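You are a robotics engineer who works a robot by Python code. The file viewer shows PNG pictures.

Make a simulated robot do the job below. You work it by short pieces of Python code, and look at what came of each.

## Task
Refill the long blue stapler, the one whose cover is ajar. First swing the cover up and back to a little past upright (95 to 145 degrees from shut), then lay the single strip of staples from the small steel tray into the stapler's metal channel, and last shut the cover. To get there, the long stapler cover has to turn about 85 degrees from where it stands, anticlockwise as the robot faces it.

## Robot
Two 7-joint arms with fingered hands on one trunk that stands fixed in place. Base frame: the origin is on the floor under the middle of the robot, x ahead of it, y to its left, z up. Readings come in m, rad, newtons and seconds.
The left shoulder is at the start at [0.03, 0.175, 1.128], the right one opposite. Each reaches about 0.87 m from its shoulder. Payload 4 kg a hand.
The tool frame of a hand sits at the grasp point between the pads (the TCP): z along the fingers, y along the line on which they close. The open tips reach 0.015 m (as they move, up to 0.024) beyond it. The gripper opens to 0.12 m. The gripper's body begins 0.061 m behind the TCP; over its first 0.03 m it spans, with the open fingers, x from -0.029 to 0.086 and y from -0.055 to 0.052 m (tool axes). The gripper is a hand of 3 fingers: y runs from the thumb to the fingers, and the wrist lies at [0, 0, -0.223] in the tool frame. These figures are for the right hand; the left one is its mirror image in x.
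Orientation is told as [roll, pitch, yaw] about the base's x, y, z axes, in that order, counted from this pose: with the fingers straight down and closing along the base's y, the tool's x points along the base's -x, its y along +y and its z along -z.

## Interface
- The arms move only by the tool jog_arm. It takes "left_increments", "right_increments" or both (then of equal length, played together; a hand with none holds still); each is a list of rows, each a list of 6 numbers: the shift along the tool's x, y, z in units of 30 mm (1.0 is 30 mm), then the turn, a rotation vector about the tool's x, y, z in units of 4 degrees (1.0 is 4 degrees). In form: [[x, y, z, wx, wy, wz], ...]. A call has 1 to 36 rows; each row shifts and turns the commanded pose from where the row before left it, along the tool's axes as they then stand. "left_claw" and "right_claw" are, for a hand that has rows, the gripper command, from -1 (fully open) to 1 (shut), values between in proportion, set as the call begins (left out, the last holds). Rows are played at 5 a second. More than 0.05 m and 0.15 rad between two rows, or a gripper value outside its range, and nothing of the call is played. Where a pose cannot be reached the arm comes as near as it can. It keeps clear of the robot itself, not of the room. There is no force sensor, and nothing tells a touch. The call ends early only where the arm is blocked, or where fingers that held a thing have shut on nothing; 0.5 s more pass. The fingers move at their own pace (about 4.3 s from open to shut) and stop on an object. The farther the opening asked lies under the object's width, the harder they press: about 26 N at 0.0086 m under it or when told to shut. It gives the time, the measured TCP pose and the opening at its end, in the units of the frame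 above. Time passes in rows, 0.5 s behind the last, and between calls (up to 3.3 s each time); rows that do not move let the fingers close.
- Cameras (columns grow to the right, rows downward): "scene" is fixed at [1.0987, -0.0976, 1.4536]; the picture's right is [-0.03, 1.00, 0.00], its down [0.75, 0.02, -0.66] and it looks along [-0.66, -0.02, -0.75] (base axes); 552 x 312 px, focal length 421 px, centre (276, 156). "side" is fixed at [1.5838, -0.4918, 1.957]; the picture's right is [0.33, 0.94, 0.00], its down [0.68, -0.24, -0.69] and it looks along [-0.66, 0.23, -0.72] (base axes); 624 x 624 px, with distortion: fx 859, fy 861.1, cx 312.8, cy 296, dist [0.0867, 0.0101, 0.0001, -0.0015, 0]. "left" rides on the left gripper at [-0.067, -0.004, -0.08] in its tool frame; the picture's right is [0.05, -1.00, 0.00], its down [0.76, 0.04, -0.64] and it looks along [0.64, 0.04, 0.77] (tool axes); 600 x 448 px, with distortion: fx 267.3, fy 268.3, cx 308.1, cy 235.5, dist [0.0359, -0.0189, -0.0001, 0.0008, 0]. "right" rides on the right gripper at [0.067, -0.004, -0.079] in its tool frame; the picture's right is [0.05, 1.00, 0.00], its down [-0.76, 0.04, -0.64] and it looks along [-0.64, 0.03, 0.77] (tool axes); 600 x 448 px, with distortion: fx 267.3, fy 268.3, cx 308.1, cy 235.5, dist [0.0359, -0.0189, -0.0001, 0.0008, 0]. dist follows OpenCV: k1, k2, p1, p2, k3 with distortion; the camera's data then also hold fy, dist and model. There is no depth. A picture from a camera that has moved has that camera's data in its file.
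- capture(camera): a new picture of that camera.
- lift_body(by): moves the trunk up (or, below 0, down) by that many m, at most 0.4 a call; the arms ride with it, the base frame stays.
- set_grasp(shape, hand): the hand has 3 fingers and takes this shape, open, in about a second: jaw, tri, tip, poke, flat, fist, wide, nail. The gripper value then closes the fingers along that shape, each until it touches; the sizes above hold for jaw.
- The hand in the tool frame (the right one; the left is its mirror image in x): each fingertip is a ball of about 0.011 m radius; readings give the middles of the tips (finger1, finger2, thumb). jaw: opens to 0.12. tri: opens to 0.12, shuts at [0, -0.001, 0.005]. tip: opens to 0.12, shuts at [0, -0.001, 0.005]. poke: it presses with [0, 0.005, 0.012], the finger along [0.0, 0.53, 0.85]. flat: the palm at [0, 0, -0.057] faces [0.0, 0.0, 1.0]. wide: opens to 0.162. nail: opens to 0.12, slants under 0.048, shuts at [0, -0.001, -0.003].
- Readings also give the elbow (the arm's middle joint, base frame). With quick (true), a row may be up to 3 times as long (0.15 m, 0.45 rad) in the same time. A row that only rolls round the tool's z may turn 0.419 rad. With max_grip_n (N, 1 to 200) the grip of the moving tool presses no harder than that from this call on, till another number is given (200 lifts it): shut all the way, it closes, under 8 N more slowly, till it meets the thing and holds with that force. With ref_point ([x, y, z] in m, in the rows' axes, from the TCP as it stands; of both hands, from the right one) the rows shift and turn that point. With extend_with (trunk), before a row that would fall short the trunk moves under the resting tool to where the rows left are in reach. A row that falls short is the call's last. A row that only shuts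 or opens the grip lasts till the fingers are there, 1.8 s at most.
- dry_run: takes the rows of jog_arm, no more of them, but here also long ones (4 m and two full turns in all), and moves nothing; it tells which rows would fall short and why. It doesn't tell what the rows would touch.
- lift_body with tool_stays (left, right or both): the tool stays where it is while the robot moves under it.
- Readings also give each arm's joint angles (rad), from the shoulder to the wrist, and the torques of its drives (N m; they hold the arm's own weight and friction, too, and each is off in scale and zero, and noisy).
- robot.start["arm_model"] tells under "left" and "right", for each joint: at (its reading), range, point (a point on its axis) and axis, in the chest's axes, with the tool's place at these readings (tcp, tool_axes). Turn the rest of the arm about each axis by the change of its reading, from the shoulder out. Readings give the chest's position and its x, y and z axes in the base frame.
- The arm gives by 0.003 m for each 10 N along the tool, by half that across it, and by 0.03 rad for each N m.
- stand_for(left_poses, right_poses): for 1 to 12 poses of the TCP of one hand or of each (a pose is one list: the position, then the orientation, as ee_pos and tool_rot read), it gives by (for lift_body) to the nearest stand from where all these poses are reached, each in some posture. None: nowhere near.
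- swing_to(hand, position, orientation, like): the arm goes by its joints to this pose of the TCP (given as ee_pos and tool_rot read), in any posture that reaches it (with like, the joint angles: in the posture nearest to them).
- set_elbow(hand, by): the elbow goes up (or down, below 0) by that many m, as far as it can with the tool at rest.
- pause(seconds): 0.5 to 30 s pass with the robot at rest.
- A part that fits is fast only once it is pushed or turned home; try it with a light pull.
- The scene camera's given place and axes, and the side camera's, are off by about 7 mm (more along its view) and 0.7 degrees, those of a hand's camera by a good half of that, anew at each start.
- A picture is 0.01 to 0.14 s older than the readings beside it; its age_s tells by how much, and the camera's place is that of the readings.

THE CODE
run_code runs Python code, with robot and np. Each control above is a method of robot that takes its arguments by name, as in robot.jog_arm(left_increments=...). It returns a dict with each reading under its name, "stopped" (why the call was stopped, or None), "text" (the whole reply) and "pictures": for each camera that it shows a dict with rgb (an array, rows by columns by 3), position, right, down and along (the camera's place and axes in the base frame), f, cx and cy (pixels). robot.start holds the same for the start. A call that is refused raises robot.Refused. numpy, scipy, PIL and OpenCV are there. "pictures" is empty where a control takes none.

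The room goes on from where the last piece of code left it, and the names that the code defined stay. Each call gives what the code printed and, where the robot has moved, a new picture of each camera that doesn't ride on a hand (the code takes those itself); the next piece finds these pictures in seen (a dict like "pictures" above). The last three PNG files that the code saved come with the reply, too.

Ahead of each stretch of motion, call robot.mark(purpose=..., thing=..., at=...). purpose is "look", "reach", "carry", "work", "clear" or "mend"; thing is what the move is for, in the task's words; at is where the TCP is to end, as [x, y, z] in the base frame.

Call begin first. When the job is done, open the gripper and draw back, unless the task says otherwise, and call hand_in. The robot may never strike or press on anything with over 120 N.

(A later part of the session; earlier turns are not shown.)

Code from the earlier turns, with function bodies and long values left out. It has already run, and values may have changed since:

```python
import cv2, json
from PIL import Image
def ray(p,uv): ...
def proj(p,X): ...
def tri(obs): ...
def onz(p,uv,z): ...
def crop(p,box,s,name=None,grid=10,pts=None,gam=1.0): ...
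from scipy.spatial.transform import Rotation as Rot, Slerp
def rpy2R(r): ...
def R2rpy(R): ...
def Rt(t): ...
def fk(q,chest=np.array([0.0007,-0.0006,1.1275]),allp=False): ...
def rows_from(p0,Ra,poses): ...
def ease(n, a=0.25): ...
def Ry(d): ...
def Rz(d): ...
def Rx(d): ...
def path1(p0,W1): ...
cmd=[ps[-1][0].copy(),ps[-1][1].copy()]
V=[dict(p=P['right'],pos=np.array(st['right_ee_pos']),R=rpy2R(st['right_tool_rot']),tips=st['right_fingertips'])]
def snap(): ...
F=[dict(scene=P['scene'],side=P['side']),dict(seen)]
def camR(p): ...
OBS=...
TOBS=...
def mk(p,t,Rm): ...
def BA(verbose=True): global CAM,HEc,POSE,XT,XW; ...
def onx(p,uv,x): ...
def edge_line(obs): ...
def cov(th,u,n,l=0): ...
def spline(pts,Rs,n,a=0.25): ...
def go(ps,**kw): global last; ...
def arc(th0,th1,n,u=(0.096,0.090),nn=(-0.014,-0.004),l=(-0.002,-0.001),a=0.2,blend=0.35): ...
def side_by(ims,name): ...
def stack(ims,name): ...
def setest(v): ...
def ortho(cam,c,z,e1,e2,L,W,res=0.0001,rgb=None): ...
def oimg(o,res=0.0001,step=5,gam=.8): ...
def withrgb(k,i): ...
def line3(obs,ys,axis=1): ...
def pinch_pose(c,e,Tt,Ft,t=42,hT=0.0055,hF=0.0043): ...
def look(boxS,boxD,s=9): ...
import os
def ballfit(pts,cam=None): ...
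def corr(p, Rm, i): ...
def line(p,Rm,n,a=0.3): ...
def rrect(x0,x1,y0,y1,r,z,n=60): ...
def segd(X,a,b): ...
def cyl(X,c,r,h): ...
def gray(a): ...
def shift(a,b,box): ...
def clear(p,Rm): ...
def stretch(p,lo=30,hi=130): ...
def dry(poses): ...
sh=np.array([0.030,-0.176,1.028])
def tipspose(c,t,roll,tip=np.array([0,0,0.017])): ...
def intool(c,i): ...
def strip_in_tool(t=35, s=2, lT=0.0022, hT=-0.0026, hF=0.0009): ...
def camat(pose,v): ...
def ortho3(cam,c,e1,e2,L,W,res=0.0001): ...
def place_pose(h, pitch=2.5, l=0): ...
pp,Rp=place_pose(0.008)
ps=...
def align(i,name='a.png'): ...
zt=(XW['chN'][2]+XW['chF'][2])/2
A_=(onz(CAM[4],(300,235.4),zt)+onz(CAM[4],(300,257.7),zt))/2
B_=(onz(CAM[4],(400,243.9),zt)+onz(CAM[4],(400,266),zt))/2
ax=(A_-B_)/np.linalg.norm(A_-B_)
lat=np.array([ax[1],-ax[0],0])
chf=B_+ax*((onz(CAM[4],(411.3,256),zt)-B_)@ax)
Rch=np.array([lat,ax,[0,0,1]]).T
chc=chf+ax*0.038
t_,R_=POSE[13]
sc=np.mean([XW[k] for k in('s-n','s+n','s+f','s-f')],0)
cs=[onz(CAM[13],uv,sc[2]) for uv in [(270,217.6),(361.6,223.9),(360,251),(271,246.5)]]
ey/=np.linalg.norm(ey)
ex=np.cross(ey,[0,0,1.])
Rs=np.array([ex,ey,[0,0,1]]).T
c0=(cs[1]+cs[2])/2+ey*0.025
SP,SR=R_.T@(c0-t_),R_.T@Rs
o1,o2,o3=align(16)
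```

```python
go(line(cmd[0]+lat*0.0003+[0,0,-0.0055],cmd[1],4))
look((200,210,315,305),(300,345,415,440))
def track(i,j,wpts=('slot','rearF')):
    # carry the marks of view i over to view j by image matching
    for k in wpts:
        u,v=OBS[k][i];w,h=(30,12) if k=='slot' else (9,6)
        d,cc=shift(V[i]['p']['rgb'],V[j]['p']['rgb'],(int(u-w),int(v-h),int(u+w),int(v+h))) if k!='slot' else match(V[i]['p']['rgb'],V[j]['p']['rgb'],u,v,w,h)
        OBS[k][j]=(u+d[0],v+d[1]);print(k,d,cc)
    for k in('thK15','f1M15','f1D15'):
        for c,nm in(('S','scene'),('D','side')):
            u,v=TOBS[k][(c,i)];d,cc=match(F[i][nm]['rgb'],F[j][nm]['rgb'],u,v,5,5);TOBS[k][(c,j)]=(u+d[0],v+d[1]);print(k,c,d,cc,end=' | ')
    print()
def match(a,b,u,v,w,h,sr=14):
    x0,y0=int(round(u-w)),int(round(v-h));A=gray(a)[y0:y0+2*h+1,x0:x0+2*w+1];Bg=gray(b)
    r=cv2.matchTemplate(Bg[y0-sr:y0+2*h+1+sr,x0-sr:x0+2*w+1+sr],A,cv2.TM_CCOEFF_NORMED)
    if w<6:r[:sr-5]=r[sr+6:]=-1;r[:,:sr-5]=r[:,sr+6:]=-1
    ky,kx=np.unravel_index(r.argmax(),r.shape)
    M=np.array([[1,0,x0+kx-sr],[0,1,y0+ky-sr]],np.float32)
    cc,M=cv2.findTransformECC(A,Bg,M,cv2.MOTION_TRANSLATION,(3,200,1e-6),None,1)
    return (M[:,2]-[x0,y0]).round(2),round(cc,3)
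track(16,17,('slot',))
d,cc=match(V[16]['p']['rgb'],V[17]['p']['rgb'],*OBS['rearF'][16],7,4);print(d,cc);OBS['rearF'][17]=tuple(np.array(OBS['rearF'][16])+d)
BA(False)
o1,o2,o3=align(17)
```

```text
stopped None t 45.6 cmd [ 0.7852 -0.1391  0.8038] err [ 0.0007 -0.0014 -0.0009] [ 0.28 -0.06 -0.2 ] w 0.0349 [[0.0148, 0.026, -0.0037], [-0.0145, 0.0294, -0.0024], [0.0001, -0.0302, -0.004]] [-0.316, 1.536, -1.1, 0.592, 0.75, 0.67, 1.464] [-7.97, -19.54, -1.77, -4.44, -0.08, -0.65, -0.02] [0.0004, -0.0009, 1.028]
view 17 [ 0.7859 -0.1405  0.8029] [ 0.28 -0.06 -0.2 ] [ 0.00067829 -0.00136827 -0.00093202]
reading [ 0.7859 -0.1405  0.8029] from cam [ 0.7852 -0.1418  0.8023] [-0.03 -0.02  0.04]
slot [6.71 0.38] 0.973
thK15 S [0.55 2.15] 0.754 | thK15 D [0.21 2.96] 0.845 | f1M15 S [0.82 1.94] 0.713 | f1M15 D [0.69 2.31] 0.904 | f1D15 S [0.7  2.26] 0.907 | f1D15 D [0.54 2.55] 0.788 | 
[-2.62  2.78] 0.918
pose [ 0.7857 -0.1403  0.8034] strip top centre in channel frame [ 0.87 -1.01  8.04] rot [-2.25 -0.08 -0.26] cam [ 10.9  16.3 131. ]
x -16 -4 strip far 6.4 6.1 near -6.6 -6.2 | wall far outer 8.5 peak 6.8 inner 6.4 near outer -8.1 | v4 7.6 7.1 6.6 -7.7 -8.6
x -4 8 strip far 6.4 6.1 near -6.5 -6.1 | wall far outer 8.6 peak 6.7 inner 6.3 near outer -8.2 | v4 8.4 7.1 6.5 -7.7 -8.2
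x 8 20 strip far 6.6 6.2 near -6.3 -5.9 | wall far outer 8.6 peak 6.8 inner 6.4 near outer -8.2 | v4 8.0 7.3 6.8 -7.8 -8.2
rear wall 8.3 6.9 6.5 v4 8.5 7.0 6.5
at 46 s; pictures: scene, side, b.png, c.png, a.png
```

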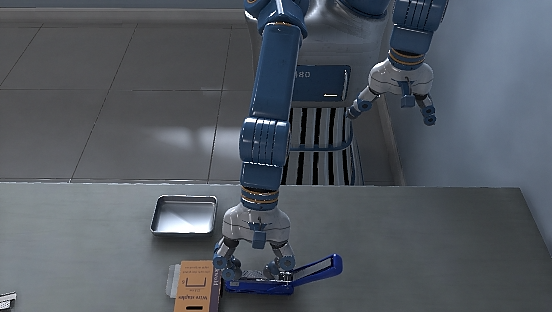

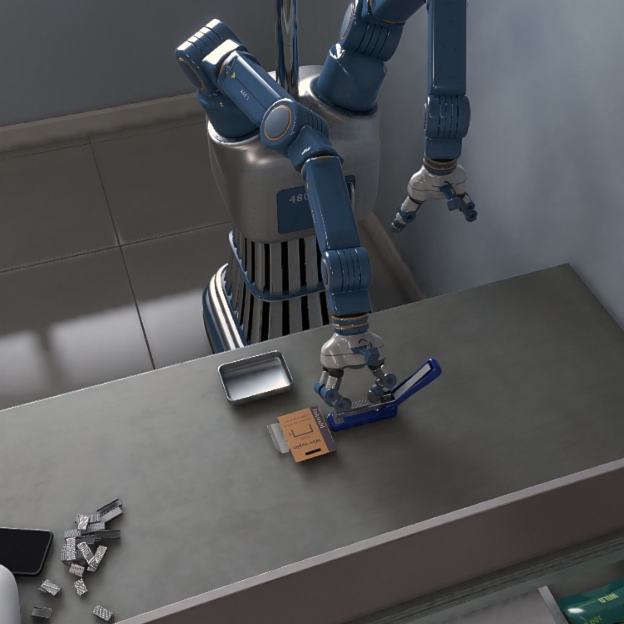

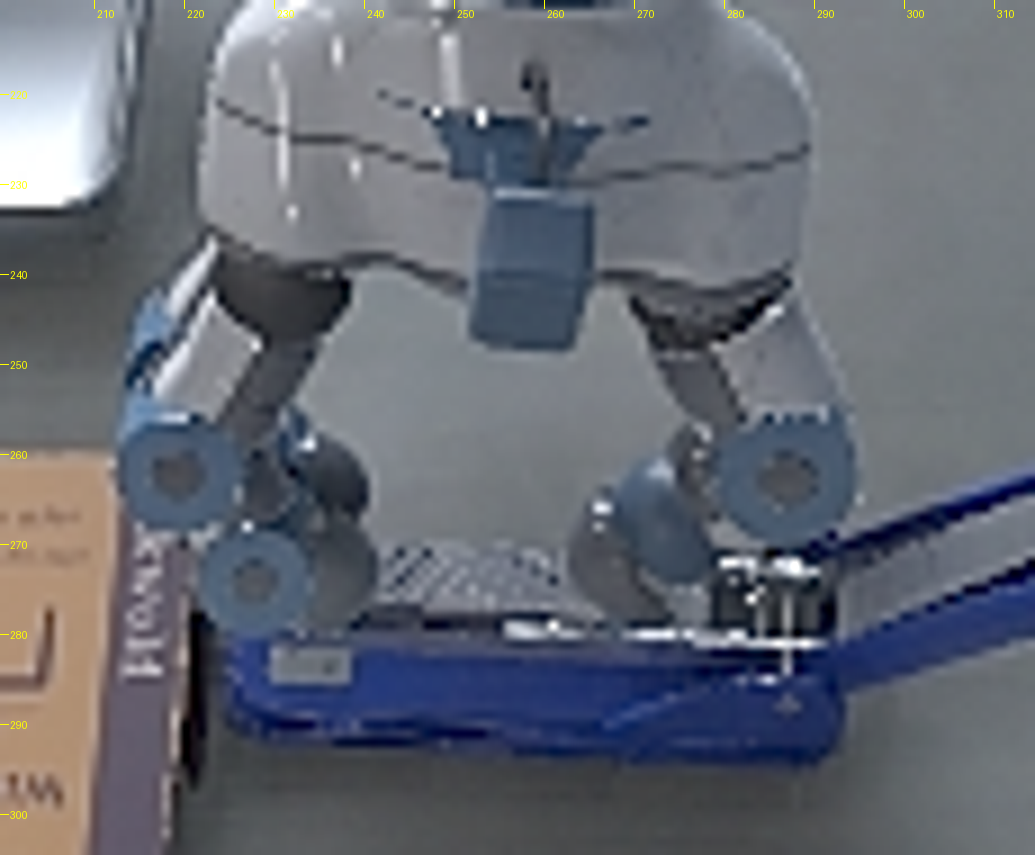

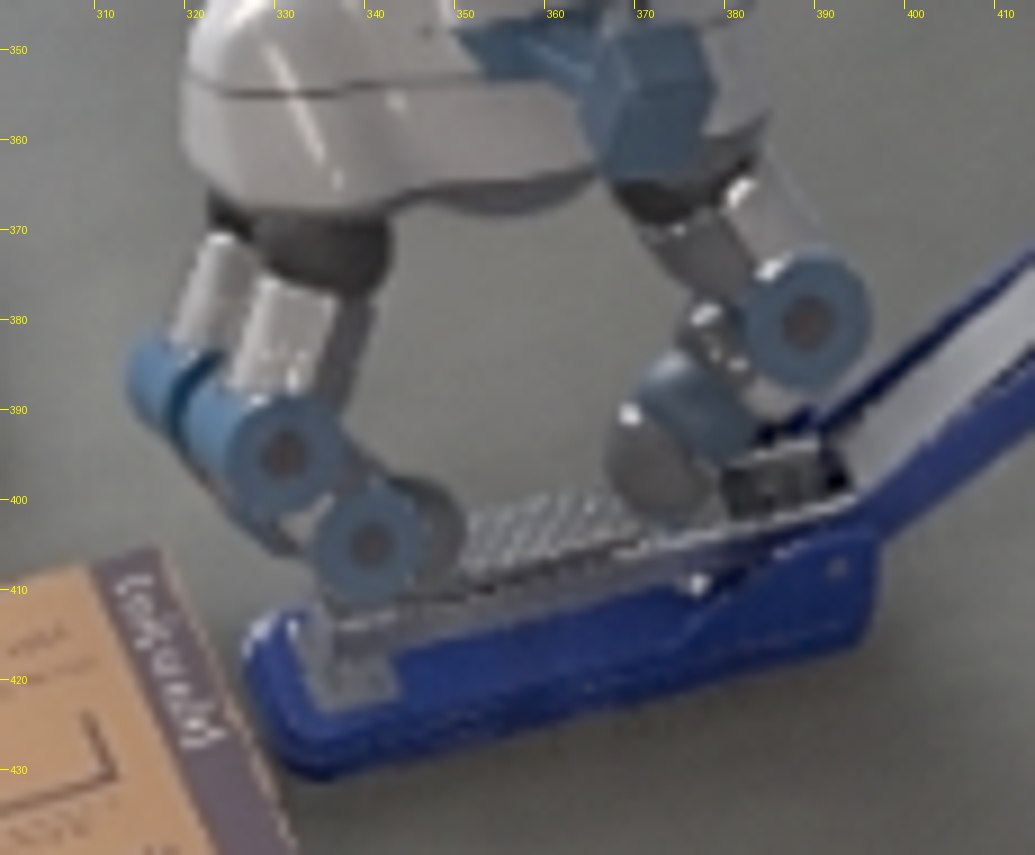

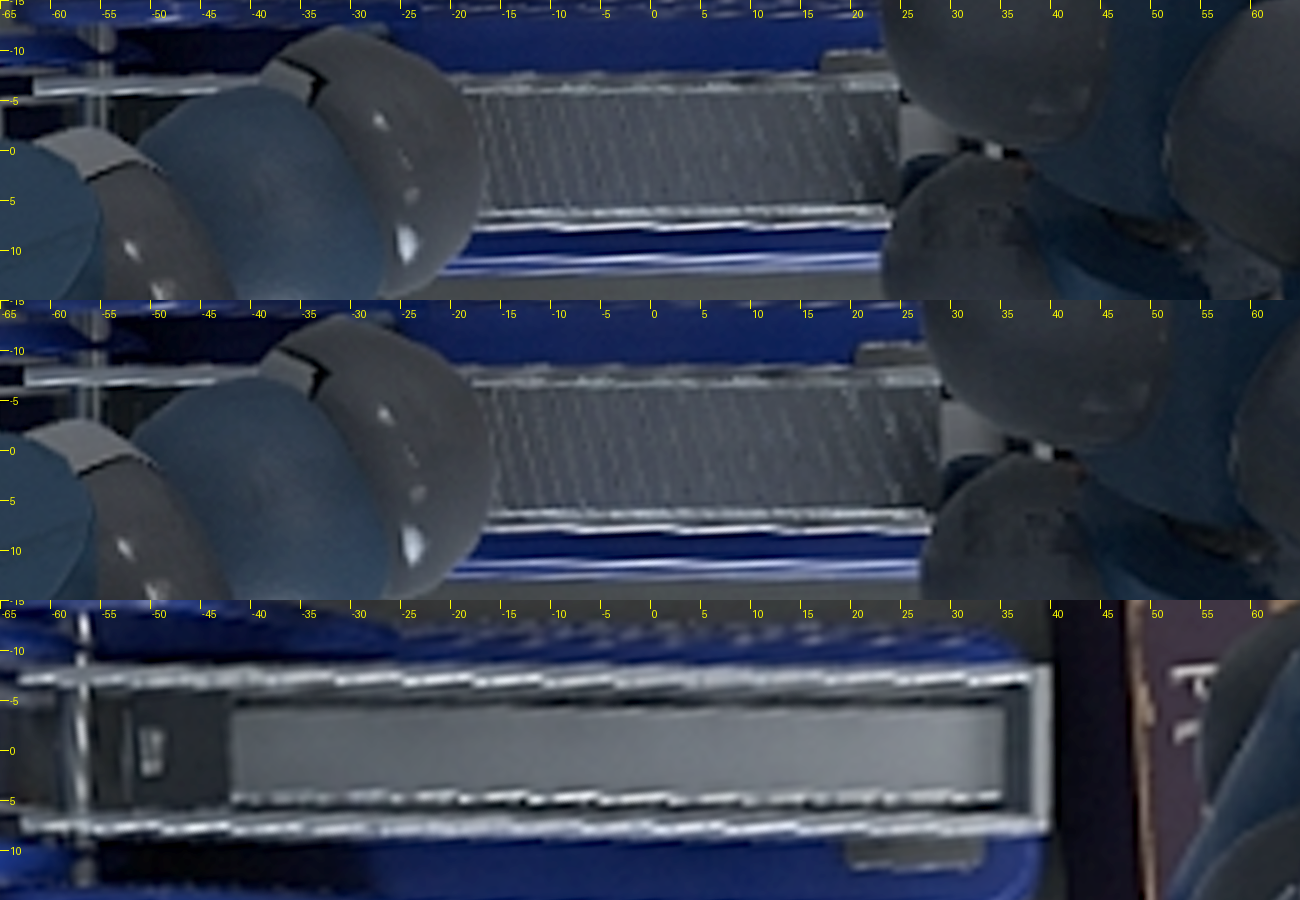

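```python
def step(dl,dz,n=3,Rm=None,dy=0):
    go(line(cmd[0]+lat*dl+ax*dy+[0,0,dz],cmd[1] if Rm is None else Rm,n))
    look((200,210,315,305),(300,345,415,440))
    j=len(V)-1;track(j-1,j,('slot',))
    d,cc=match(V[16]['p']['rgb'],V[j]['p']['rgb'],*OBS['rearF'][16],7,4);print('rear',d,cc);OBS['rearF'][j]=tuple(np.array(OBS['rearF'][16])+d)
    BA(False)
    return align(j)
o1,o2,o3=step(-0.0008,-0.0005)
```

```text
stopped None t 46.3 cmd [ 0.7844 -0.1391  0.8033] err [ 0.0011 -0.0012 -0.0006] [ 0.33 -0.12 -0.28] w 0.0349 [[0.0148, 0.026, -0.0037], [-0.0145, 0.0294, -0.0024], [0.0001, -0.0302, -0.004]] [-0.319, 1.534, -1.096, 0.602, 0.75, 0.663, 1.459] [-8.03, -19.29, -1.56, -4.55, -0.06, -0.76, 0.04] [0.0005, -0.0009, 1.028]
view 18 [ 0.7855 -0.1403  0.8027] [ 0.33 -0.12 -0.28] [ 0.0010776  -0.00120139 -0.00063202]
reading [ 0.7855 -0.1403  0.8027] from cam [ 0.7856 -0.142   0.8028] [-0.08 -0.04  0.05]
slot [ 0.45 -0.75] 0.989
thK15 S [0.32 0.33] 0.553 | thK15 D [-0.24  0.3 ] 0.953 | f1M15 S [-0.03  0.02] 0.929 | f1M15 D [-0.36  0.44] 0.971 | f1D15 S [-0.1   0.18] 0.799 | f1D15 D [-0.4   0.31] 0.906 | 
rear [-4.05  1.93] 0.896
pose [ 0.7855 -0.1405  0.8027] strip top centre in channel frame [ 0.64 -1.21  7.28] rot [-2.23 -0.11 -0.3 ] cam [ 10.6  16.  130.2]
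x -16 -4 strip far 6.1 5.8 near -6.5 -6.2 | wall far outer 8.5 peak 6.2 inner 5.9 near outer -8.0 | v4 7.6 7.1 6.6 -7.7 -8.6
x -4 8 strip far 6.2 5.8 near -6.6 -6.1 | wall far outer 8.5 peak 6.2 inner 5.9 near outer -8.1 | v4 8.4 7.1 6.5 -7.7 -8.2
x 8 20 strip far 6.2 5.9 near -7.4 -6.0 | wall far outer 8.5 peak 6.1 inner 5.8 near outer -8.2 | v4 8.0 7.3 6.8 -7.8 -8.2
rear wall 8.3 6.9 6.6 v4 8.5 7.0 6.5
at 46 s; pictures: scene, side, b.png, c.png, a.png
```

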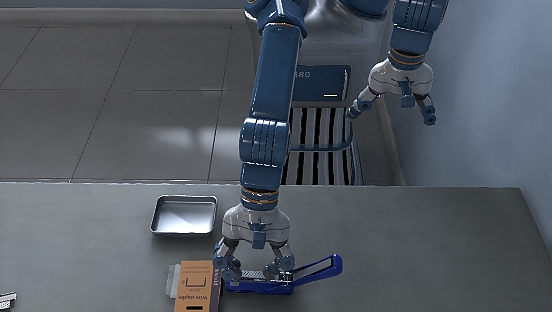

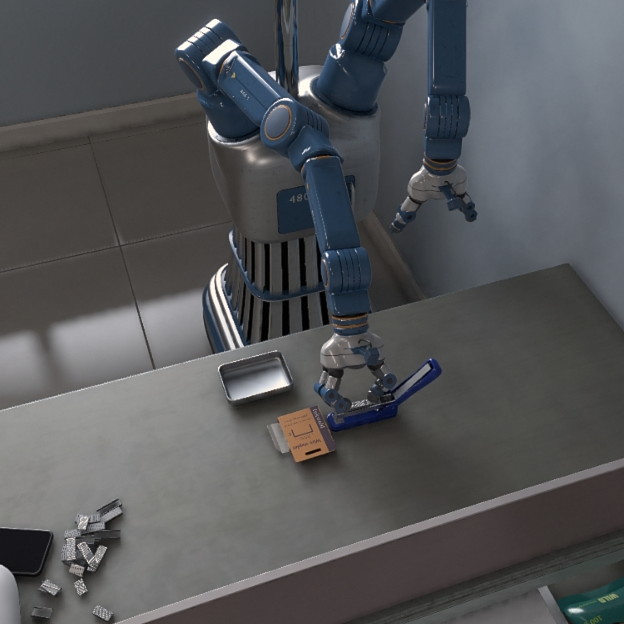

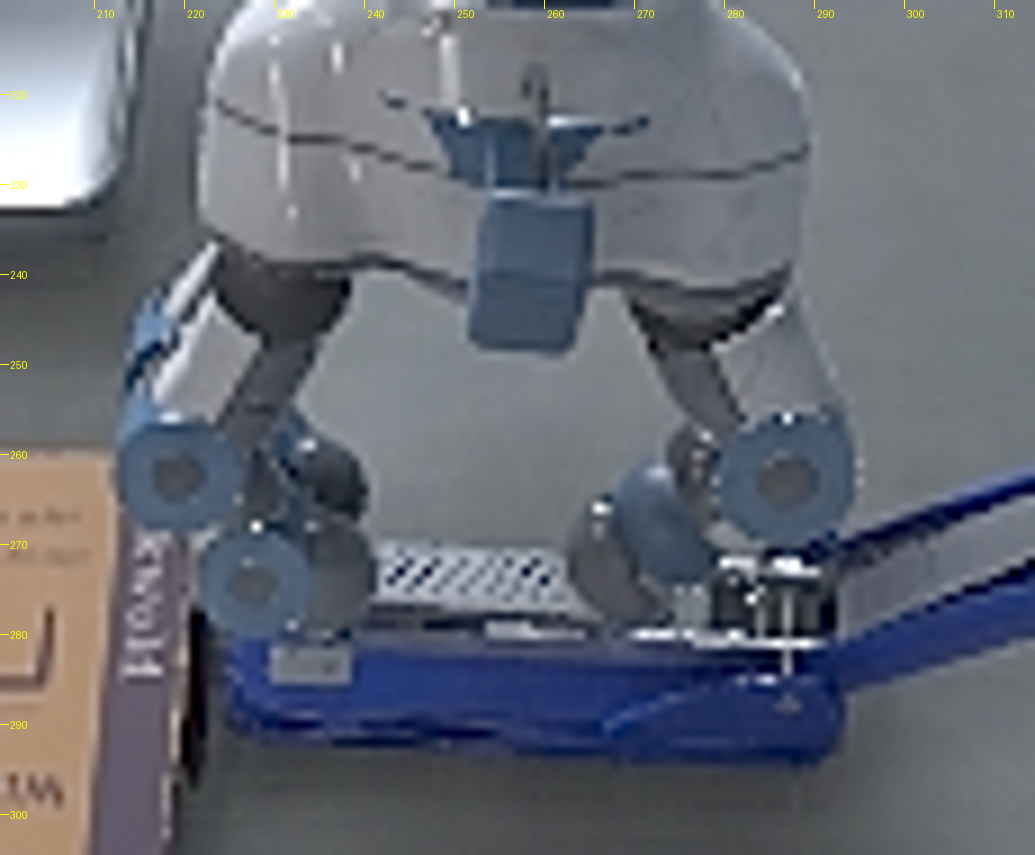

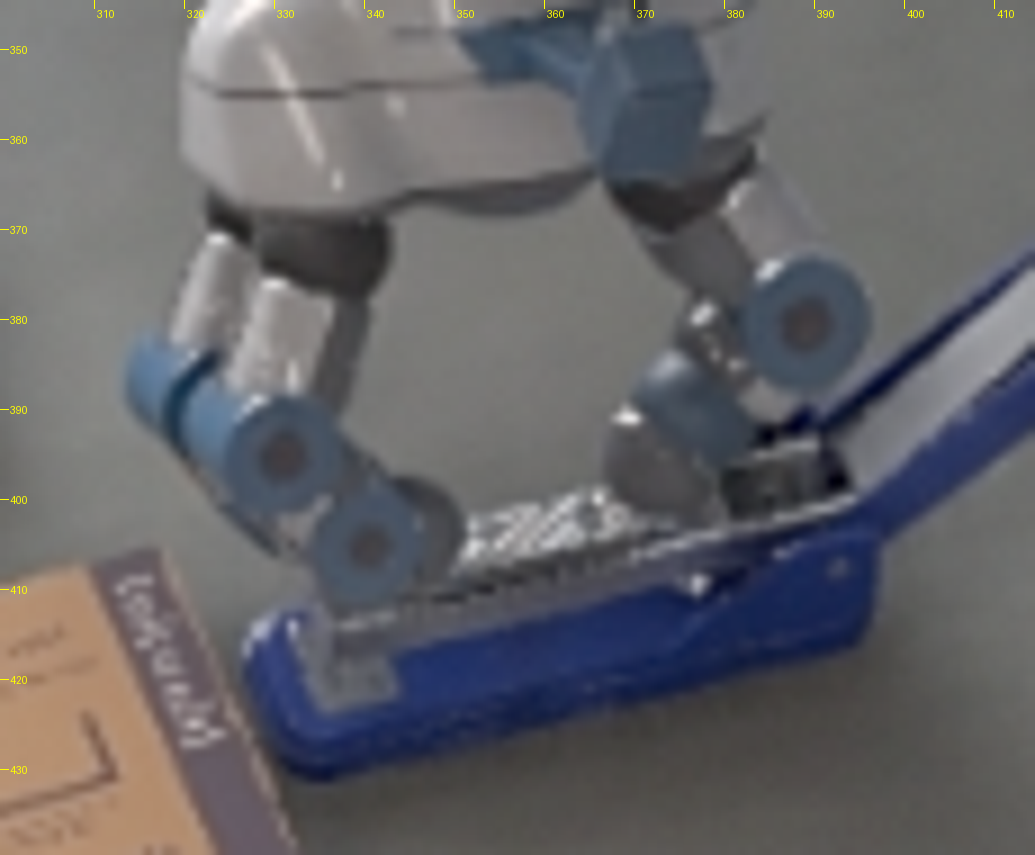

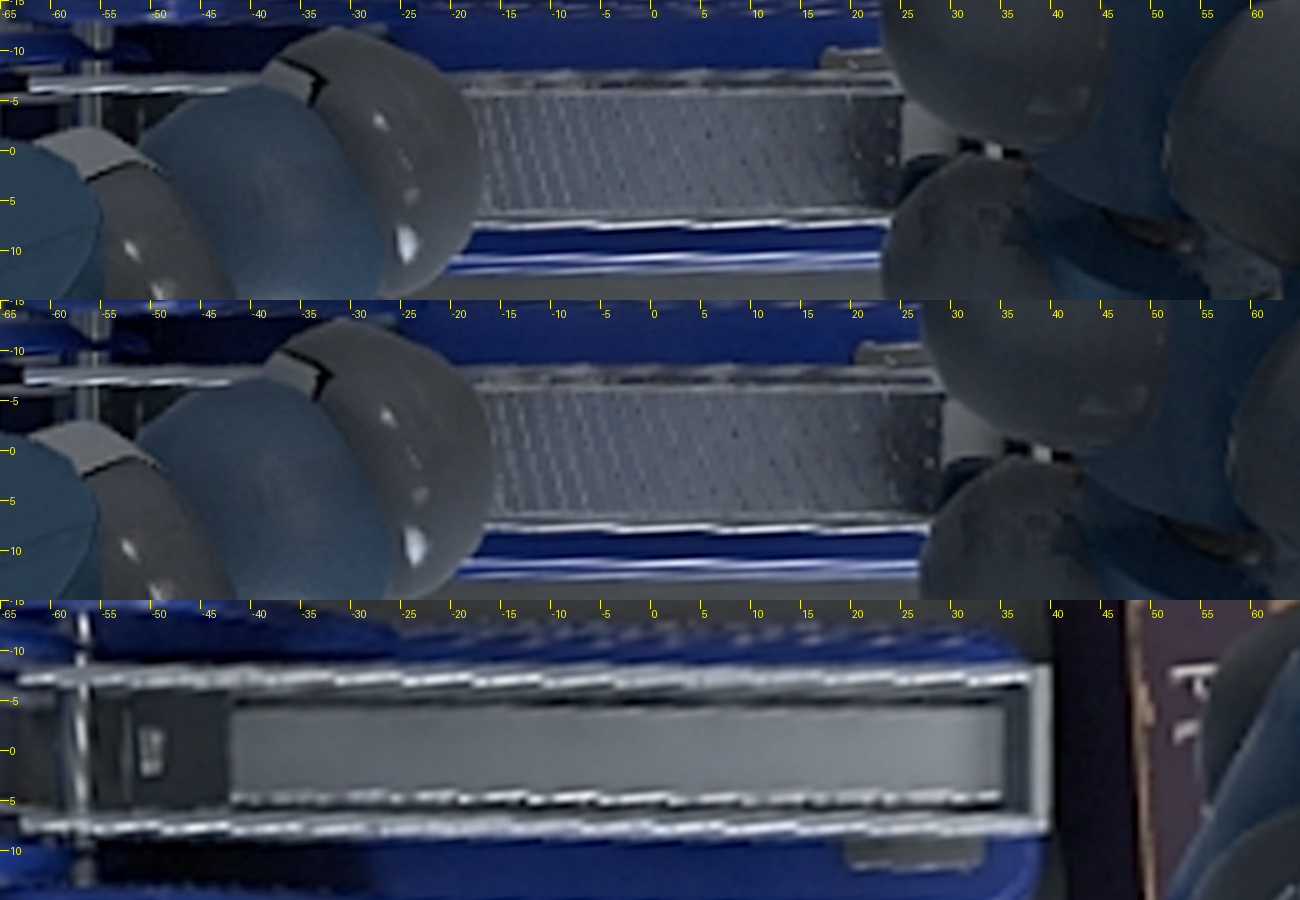

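```python
o1,o2,o3=step(-0.0013,0.0,3)
def cmpv(ids,name='b.png'):
    ims=[]
    for i in ids:
        o=ortho3(CAM[i],chc,-ax,-lat,0.065,0.022,0.00005);ims.append(oimg(o,0.00005,2,.7))
    stack(ims,name)
cmpv((17,18,19))
side_by([crop(F[i]['side'],(340,388,384,420),12,gam=.7,grid=5) for i in (17,18,19)],'t1.png')
side_by([crop(F[i]['scene'],(232,260,276,292),12,gam=.7,grid=5) for i in (17,18,19)],'t2.png')
stack([Image.open('t1.png'),Image.open('t2.png')],'c.png');os.remove('t1.png');os.remove('t2.png')
```

```text
stopped None t 47.0 cmd [ 0.7831 -0.139   0.8033] err [ 0.0004 -0.0016 -0.0006] [ 0.33 -0.12 -0.28] w 0.0349 [[0.0148, 0.026, -0.0037], [-0.0145, 0.0294, -0.0024], [0.0001, -0.0302, -0.004]] [-0.332, 1.525, -1.089, 0.634, 0.756, 0.649, 1.445] [-8.12, -18.63, -2.01, -5.13, -0.11, -0.49, 0.1] [0.0005, -0.0008, 1.028]
view 19 [ 0.7835 -0.1406  0.8027] [ 0.33 -0.12 -0.28] [ 0.00037649 -0.00155522 -0.00063202]
reading [ 0.7835 -0.1406  0.8027] from cam [ 0.7826 -0.1402  0.8021] [-0.11 -0.1   0.02]
slot [-0.47 -3.14] 0.978
thK15 S [-0.27 -1.69] 0.632 | thK15 D [-0.46 -1.04] 0.959 | f1M15 S [-0.07 -1.02] 0.86 | f1M15 D [-0.29 -1.2 ] 0.921 | f1D15 S [ 0.14 -1.26] 0.783 | f1D15 D [-0.13 -1.05] 0.922 | 
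rear [-3.34 -1.89] 0.867
pose [ 0.7836 -0.1405  0.8031] strip top centre in channel frame [-1.25 -1.31  7.7 ] rot [-2.2  -0.13 -0.29] cam [  8.7  15.9 130.7]
x -16 -4 strip far 6.0 5.6 near -6.1 -5.6 | wall far outer 8.5 peak 6.9 inner 6.6 near outer -8.2 | v4 7.6 7.0 6.6 -7.7 -8.6
x -4 8 strip far 5.8 5.4 near -6.2 -5.5 | wall far outer 8.4 peak 6.9 inner 6.6 near outer -8.4 | v4 8.4 7.1 6.5 -7.7 -8.2
x 8 20 strip far 5.8 5.4 near -6.3 -5.7 | wall far outer 8.3 peak 7.1 inner 6.7 near outer -8.6 | v4 7.9 7.3 6.7 -7.8 -8.3
rear wall 8.2 6.9 6.5 v4 8.4 7.0 6.5
at 47 s; pictures: scene, side, a.png, b.png, c.png
```

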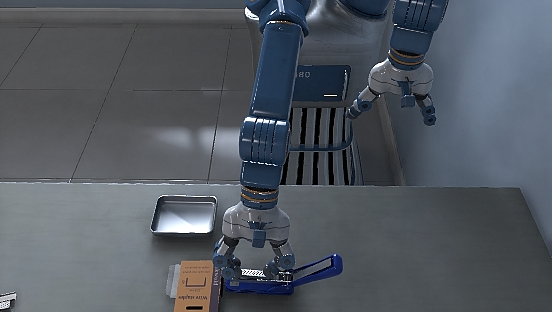

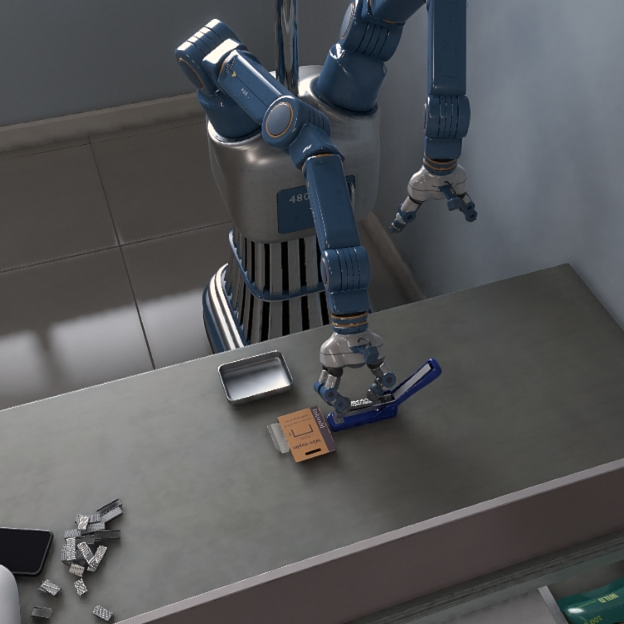

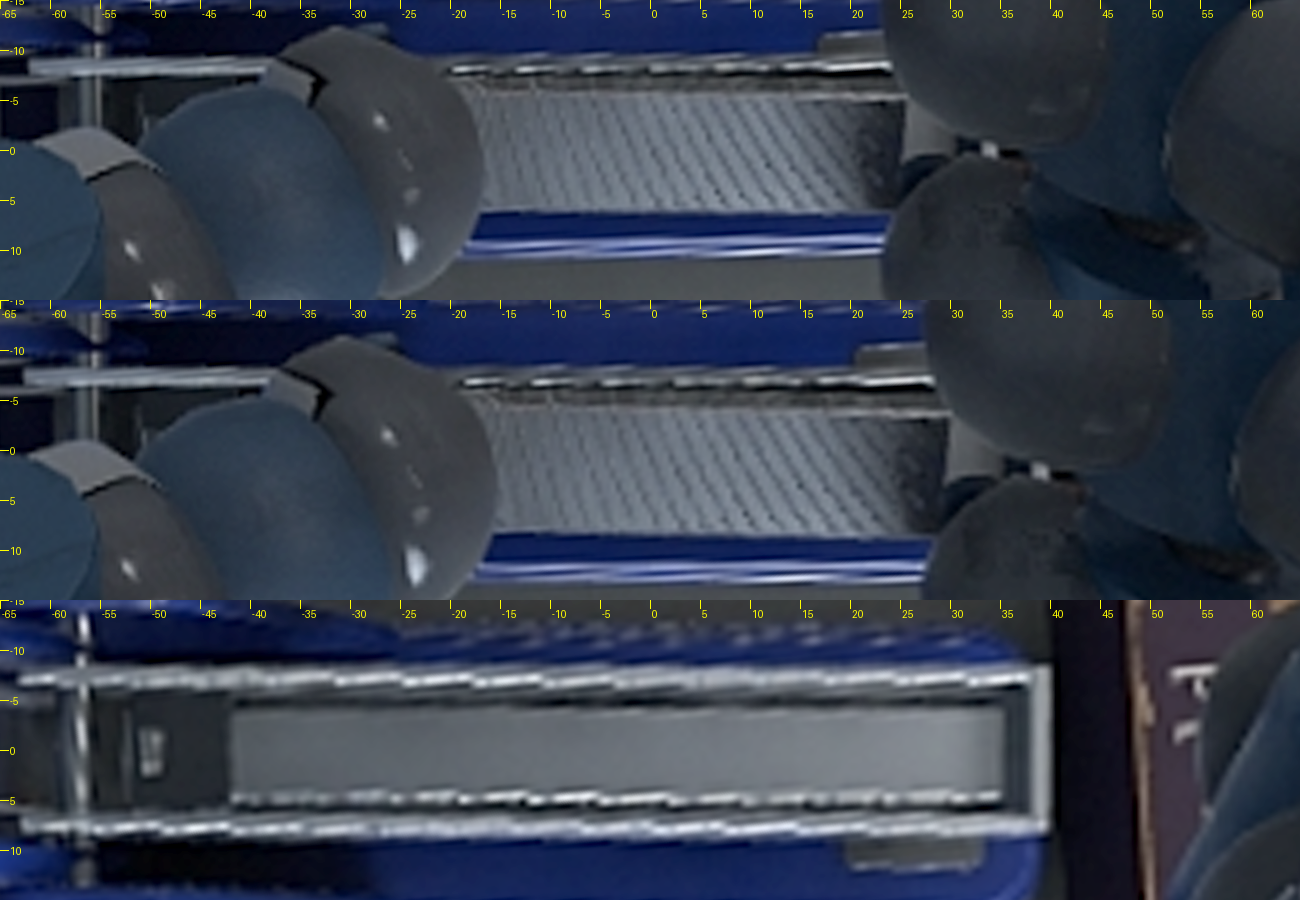

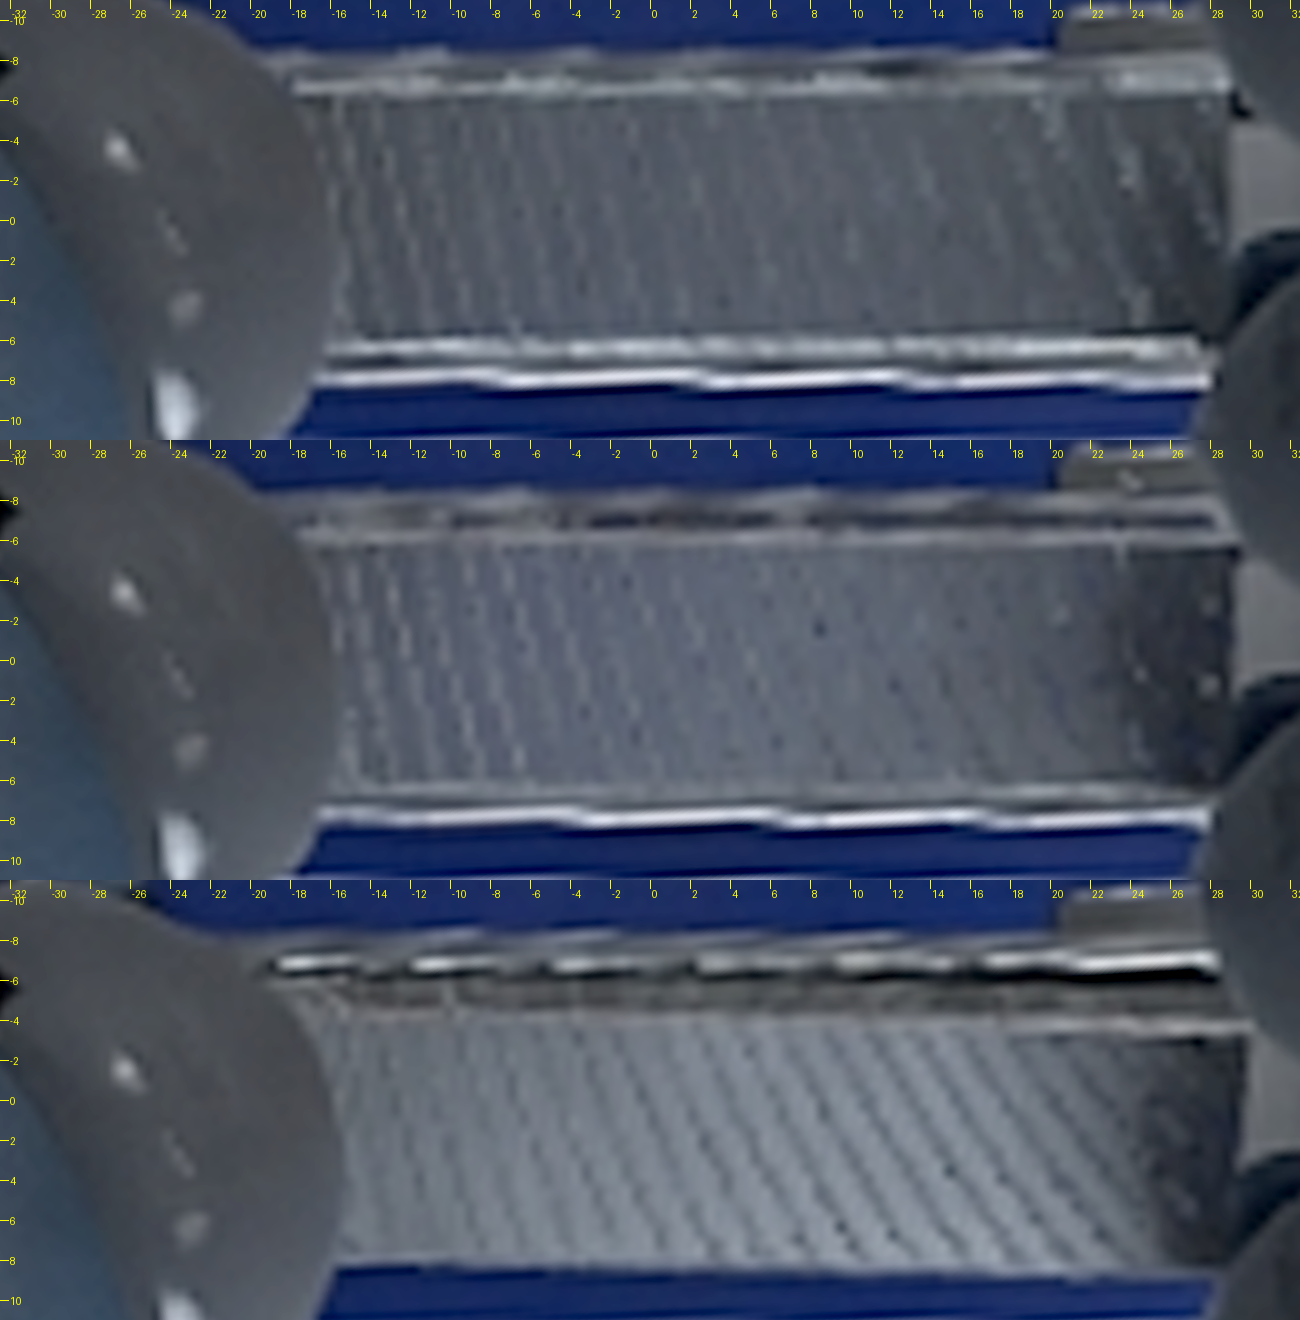

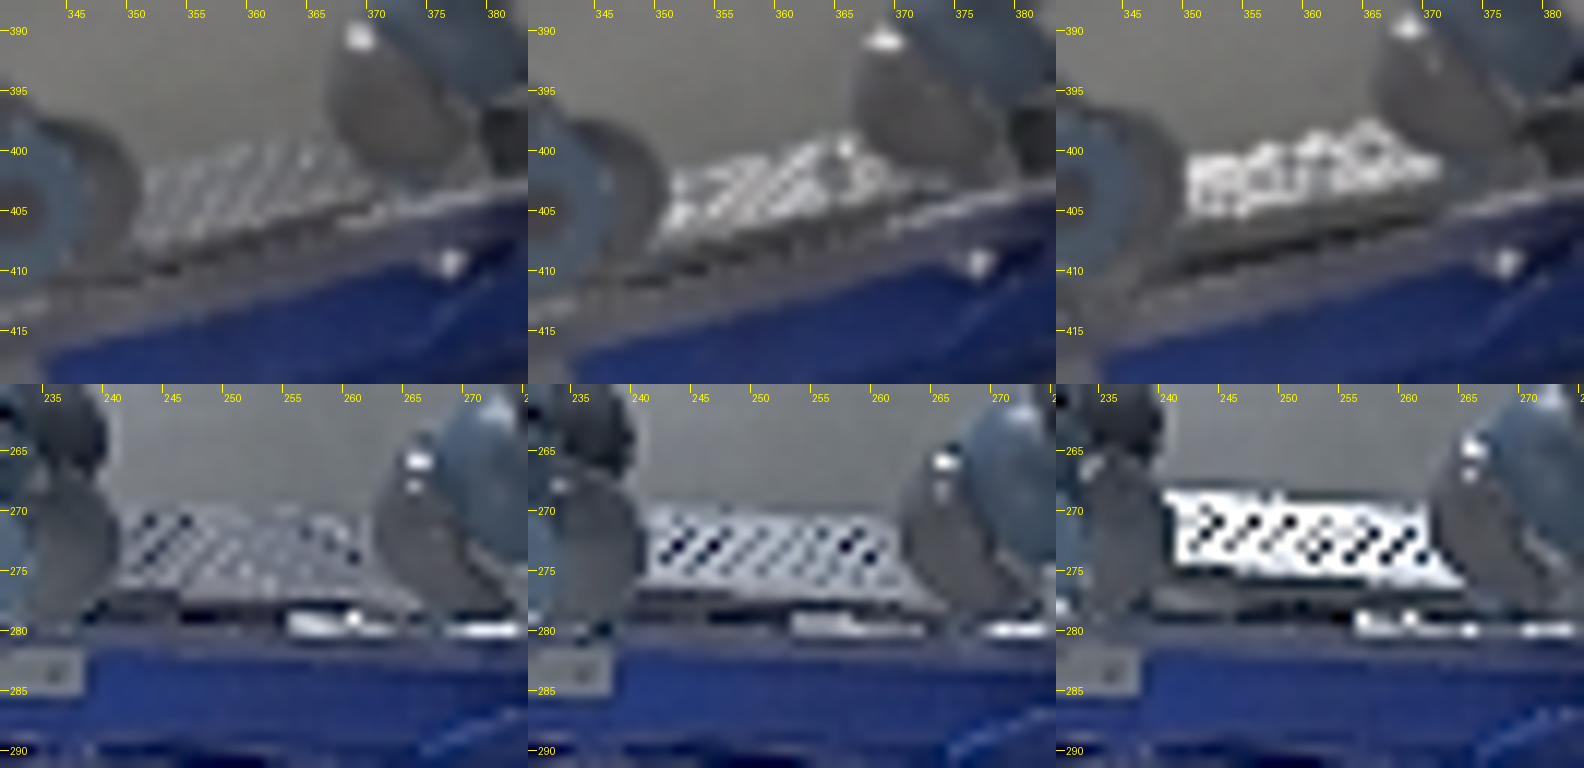

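```python
def after():
    look((200,210,315,305),(300,345,415,440))
    j=len(V)-1;track(j-1,j,('slot',))
    d,cc=match(V[16]['p']['rgb'],V[j]['p']['rgb'],*OBS['rearF'][16],7,4);print('rear',d,cc);OBS['rearF'][j]=tuple(np.array(OBS['rearF'][16])+d)
    BA(False);o=align(j);cmpv((j-2,j-1,j))
    side_by([crop(F[i]['side'],(340,388,384,420),12,gam=.7,grid=5) for i in (17,j-1,j)],'t1.png')
    side_by([crop(F[i]['scene'],(232,260,276,292),12,gam=.7,grid=5) for i in (17,j-1,j)],'t2.png')
    stack([Image.open('t1.png'),Image.open('t2.png')],'c.png');os.remove('t1.png');os.remove('t2.png')
    return o
def rel(pts):return [(cmd[0]+lat*l*1e-3+[0,0,z*1e-3],cmd[1].copy()) for l,z in pts]
ps=rel([(-0.3,1.2),(-0.9,2.9),(-1.6,3.8),(-2.0,3.8)])
robot.mark(purpose='mend',thing='strip of staples',at=ps[-1][0].round(4).tolist())
go(ps);o=after()
```

```text
stopped None t 48.2 cmd [ 0.7811 -0.139   0.8071] err [-0.0002 -0.0002 -0.0016] [ 0.23 -0.07 -0.29] w 0.0349 [[0.0148, 0.026, -0.0037], [-0.0145, 0.0294, -0.0024], [0.0001, -0.0302, -0.004]] [-0.349, 1.511, -1.084, 0.665, 0.756, 0.642, 1.431] [-8.71, -19.3, -1.63, -4.4, -0.02, -0.74, -0.08] [0.0005, -0.0009, 1.028]
view 20 [ 0.7809 -0.1392  0.8055] [ 0.23 -0.07 -0.29] [-0.00022523 -0.00023803 -0.00163202]
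reading [ 0.7809 -0.1392  0.8055] from cam [ 0.7807 -0.1408  0.8054] [-0.1  -0.    0.12]
slot [-1.84 -2.78] 0.981
thK15 S [ 0.37 -1.85] 0.787 | thK15 D [ 0.09 -2.11] 0.841 | f1M15 S [ 0.37 -2.07] 0.839 | f1M15 D [-0.28 -1.71] 0.917 | f1D15 S [ 0.52 -1.73] 0.688 | f1D15 D [-0.39 -2.06] 0.655 | 
rear [-0.34 -6.76] 0.957
pose [ 0.7813 -0.1398  0.8055] strip top centre in channel frame [-3.59 -0.72 10.13] rot [-2.27 -0.06 -0.28] cam [  6.4  16.6 133.1]
x -16 -4 strip far 5.6 5.1 near -7.4 -5.0 | wall far outer 8.2 peak 6.8 inner 6.4 near outer -9.6 | v4 8.5 7.0 6.5 -7.8 -8.7
x -4 8 strip far 5.6 5.1 near -5.5 -5.0 | wall far outer 8.2 peak 7.0 inner 6.6 near outer -9.9 | v4 8.3 7.0 6.4 -7.8 -8.3
x 8 20 strip far 5.6 5.1 near -7.2 -5.2 | wall far outer 8.2 peak 6.9 inner 6.5 near outer -8.9 | v4 7.9 7.2 6.7 -7.9 -8.3
rear wall 8.0 6.9 6.5 v4 8.4 6.9 6.4
at 48 s; pictures: scene, side, a.png, b.png, c.png
```

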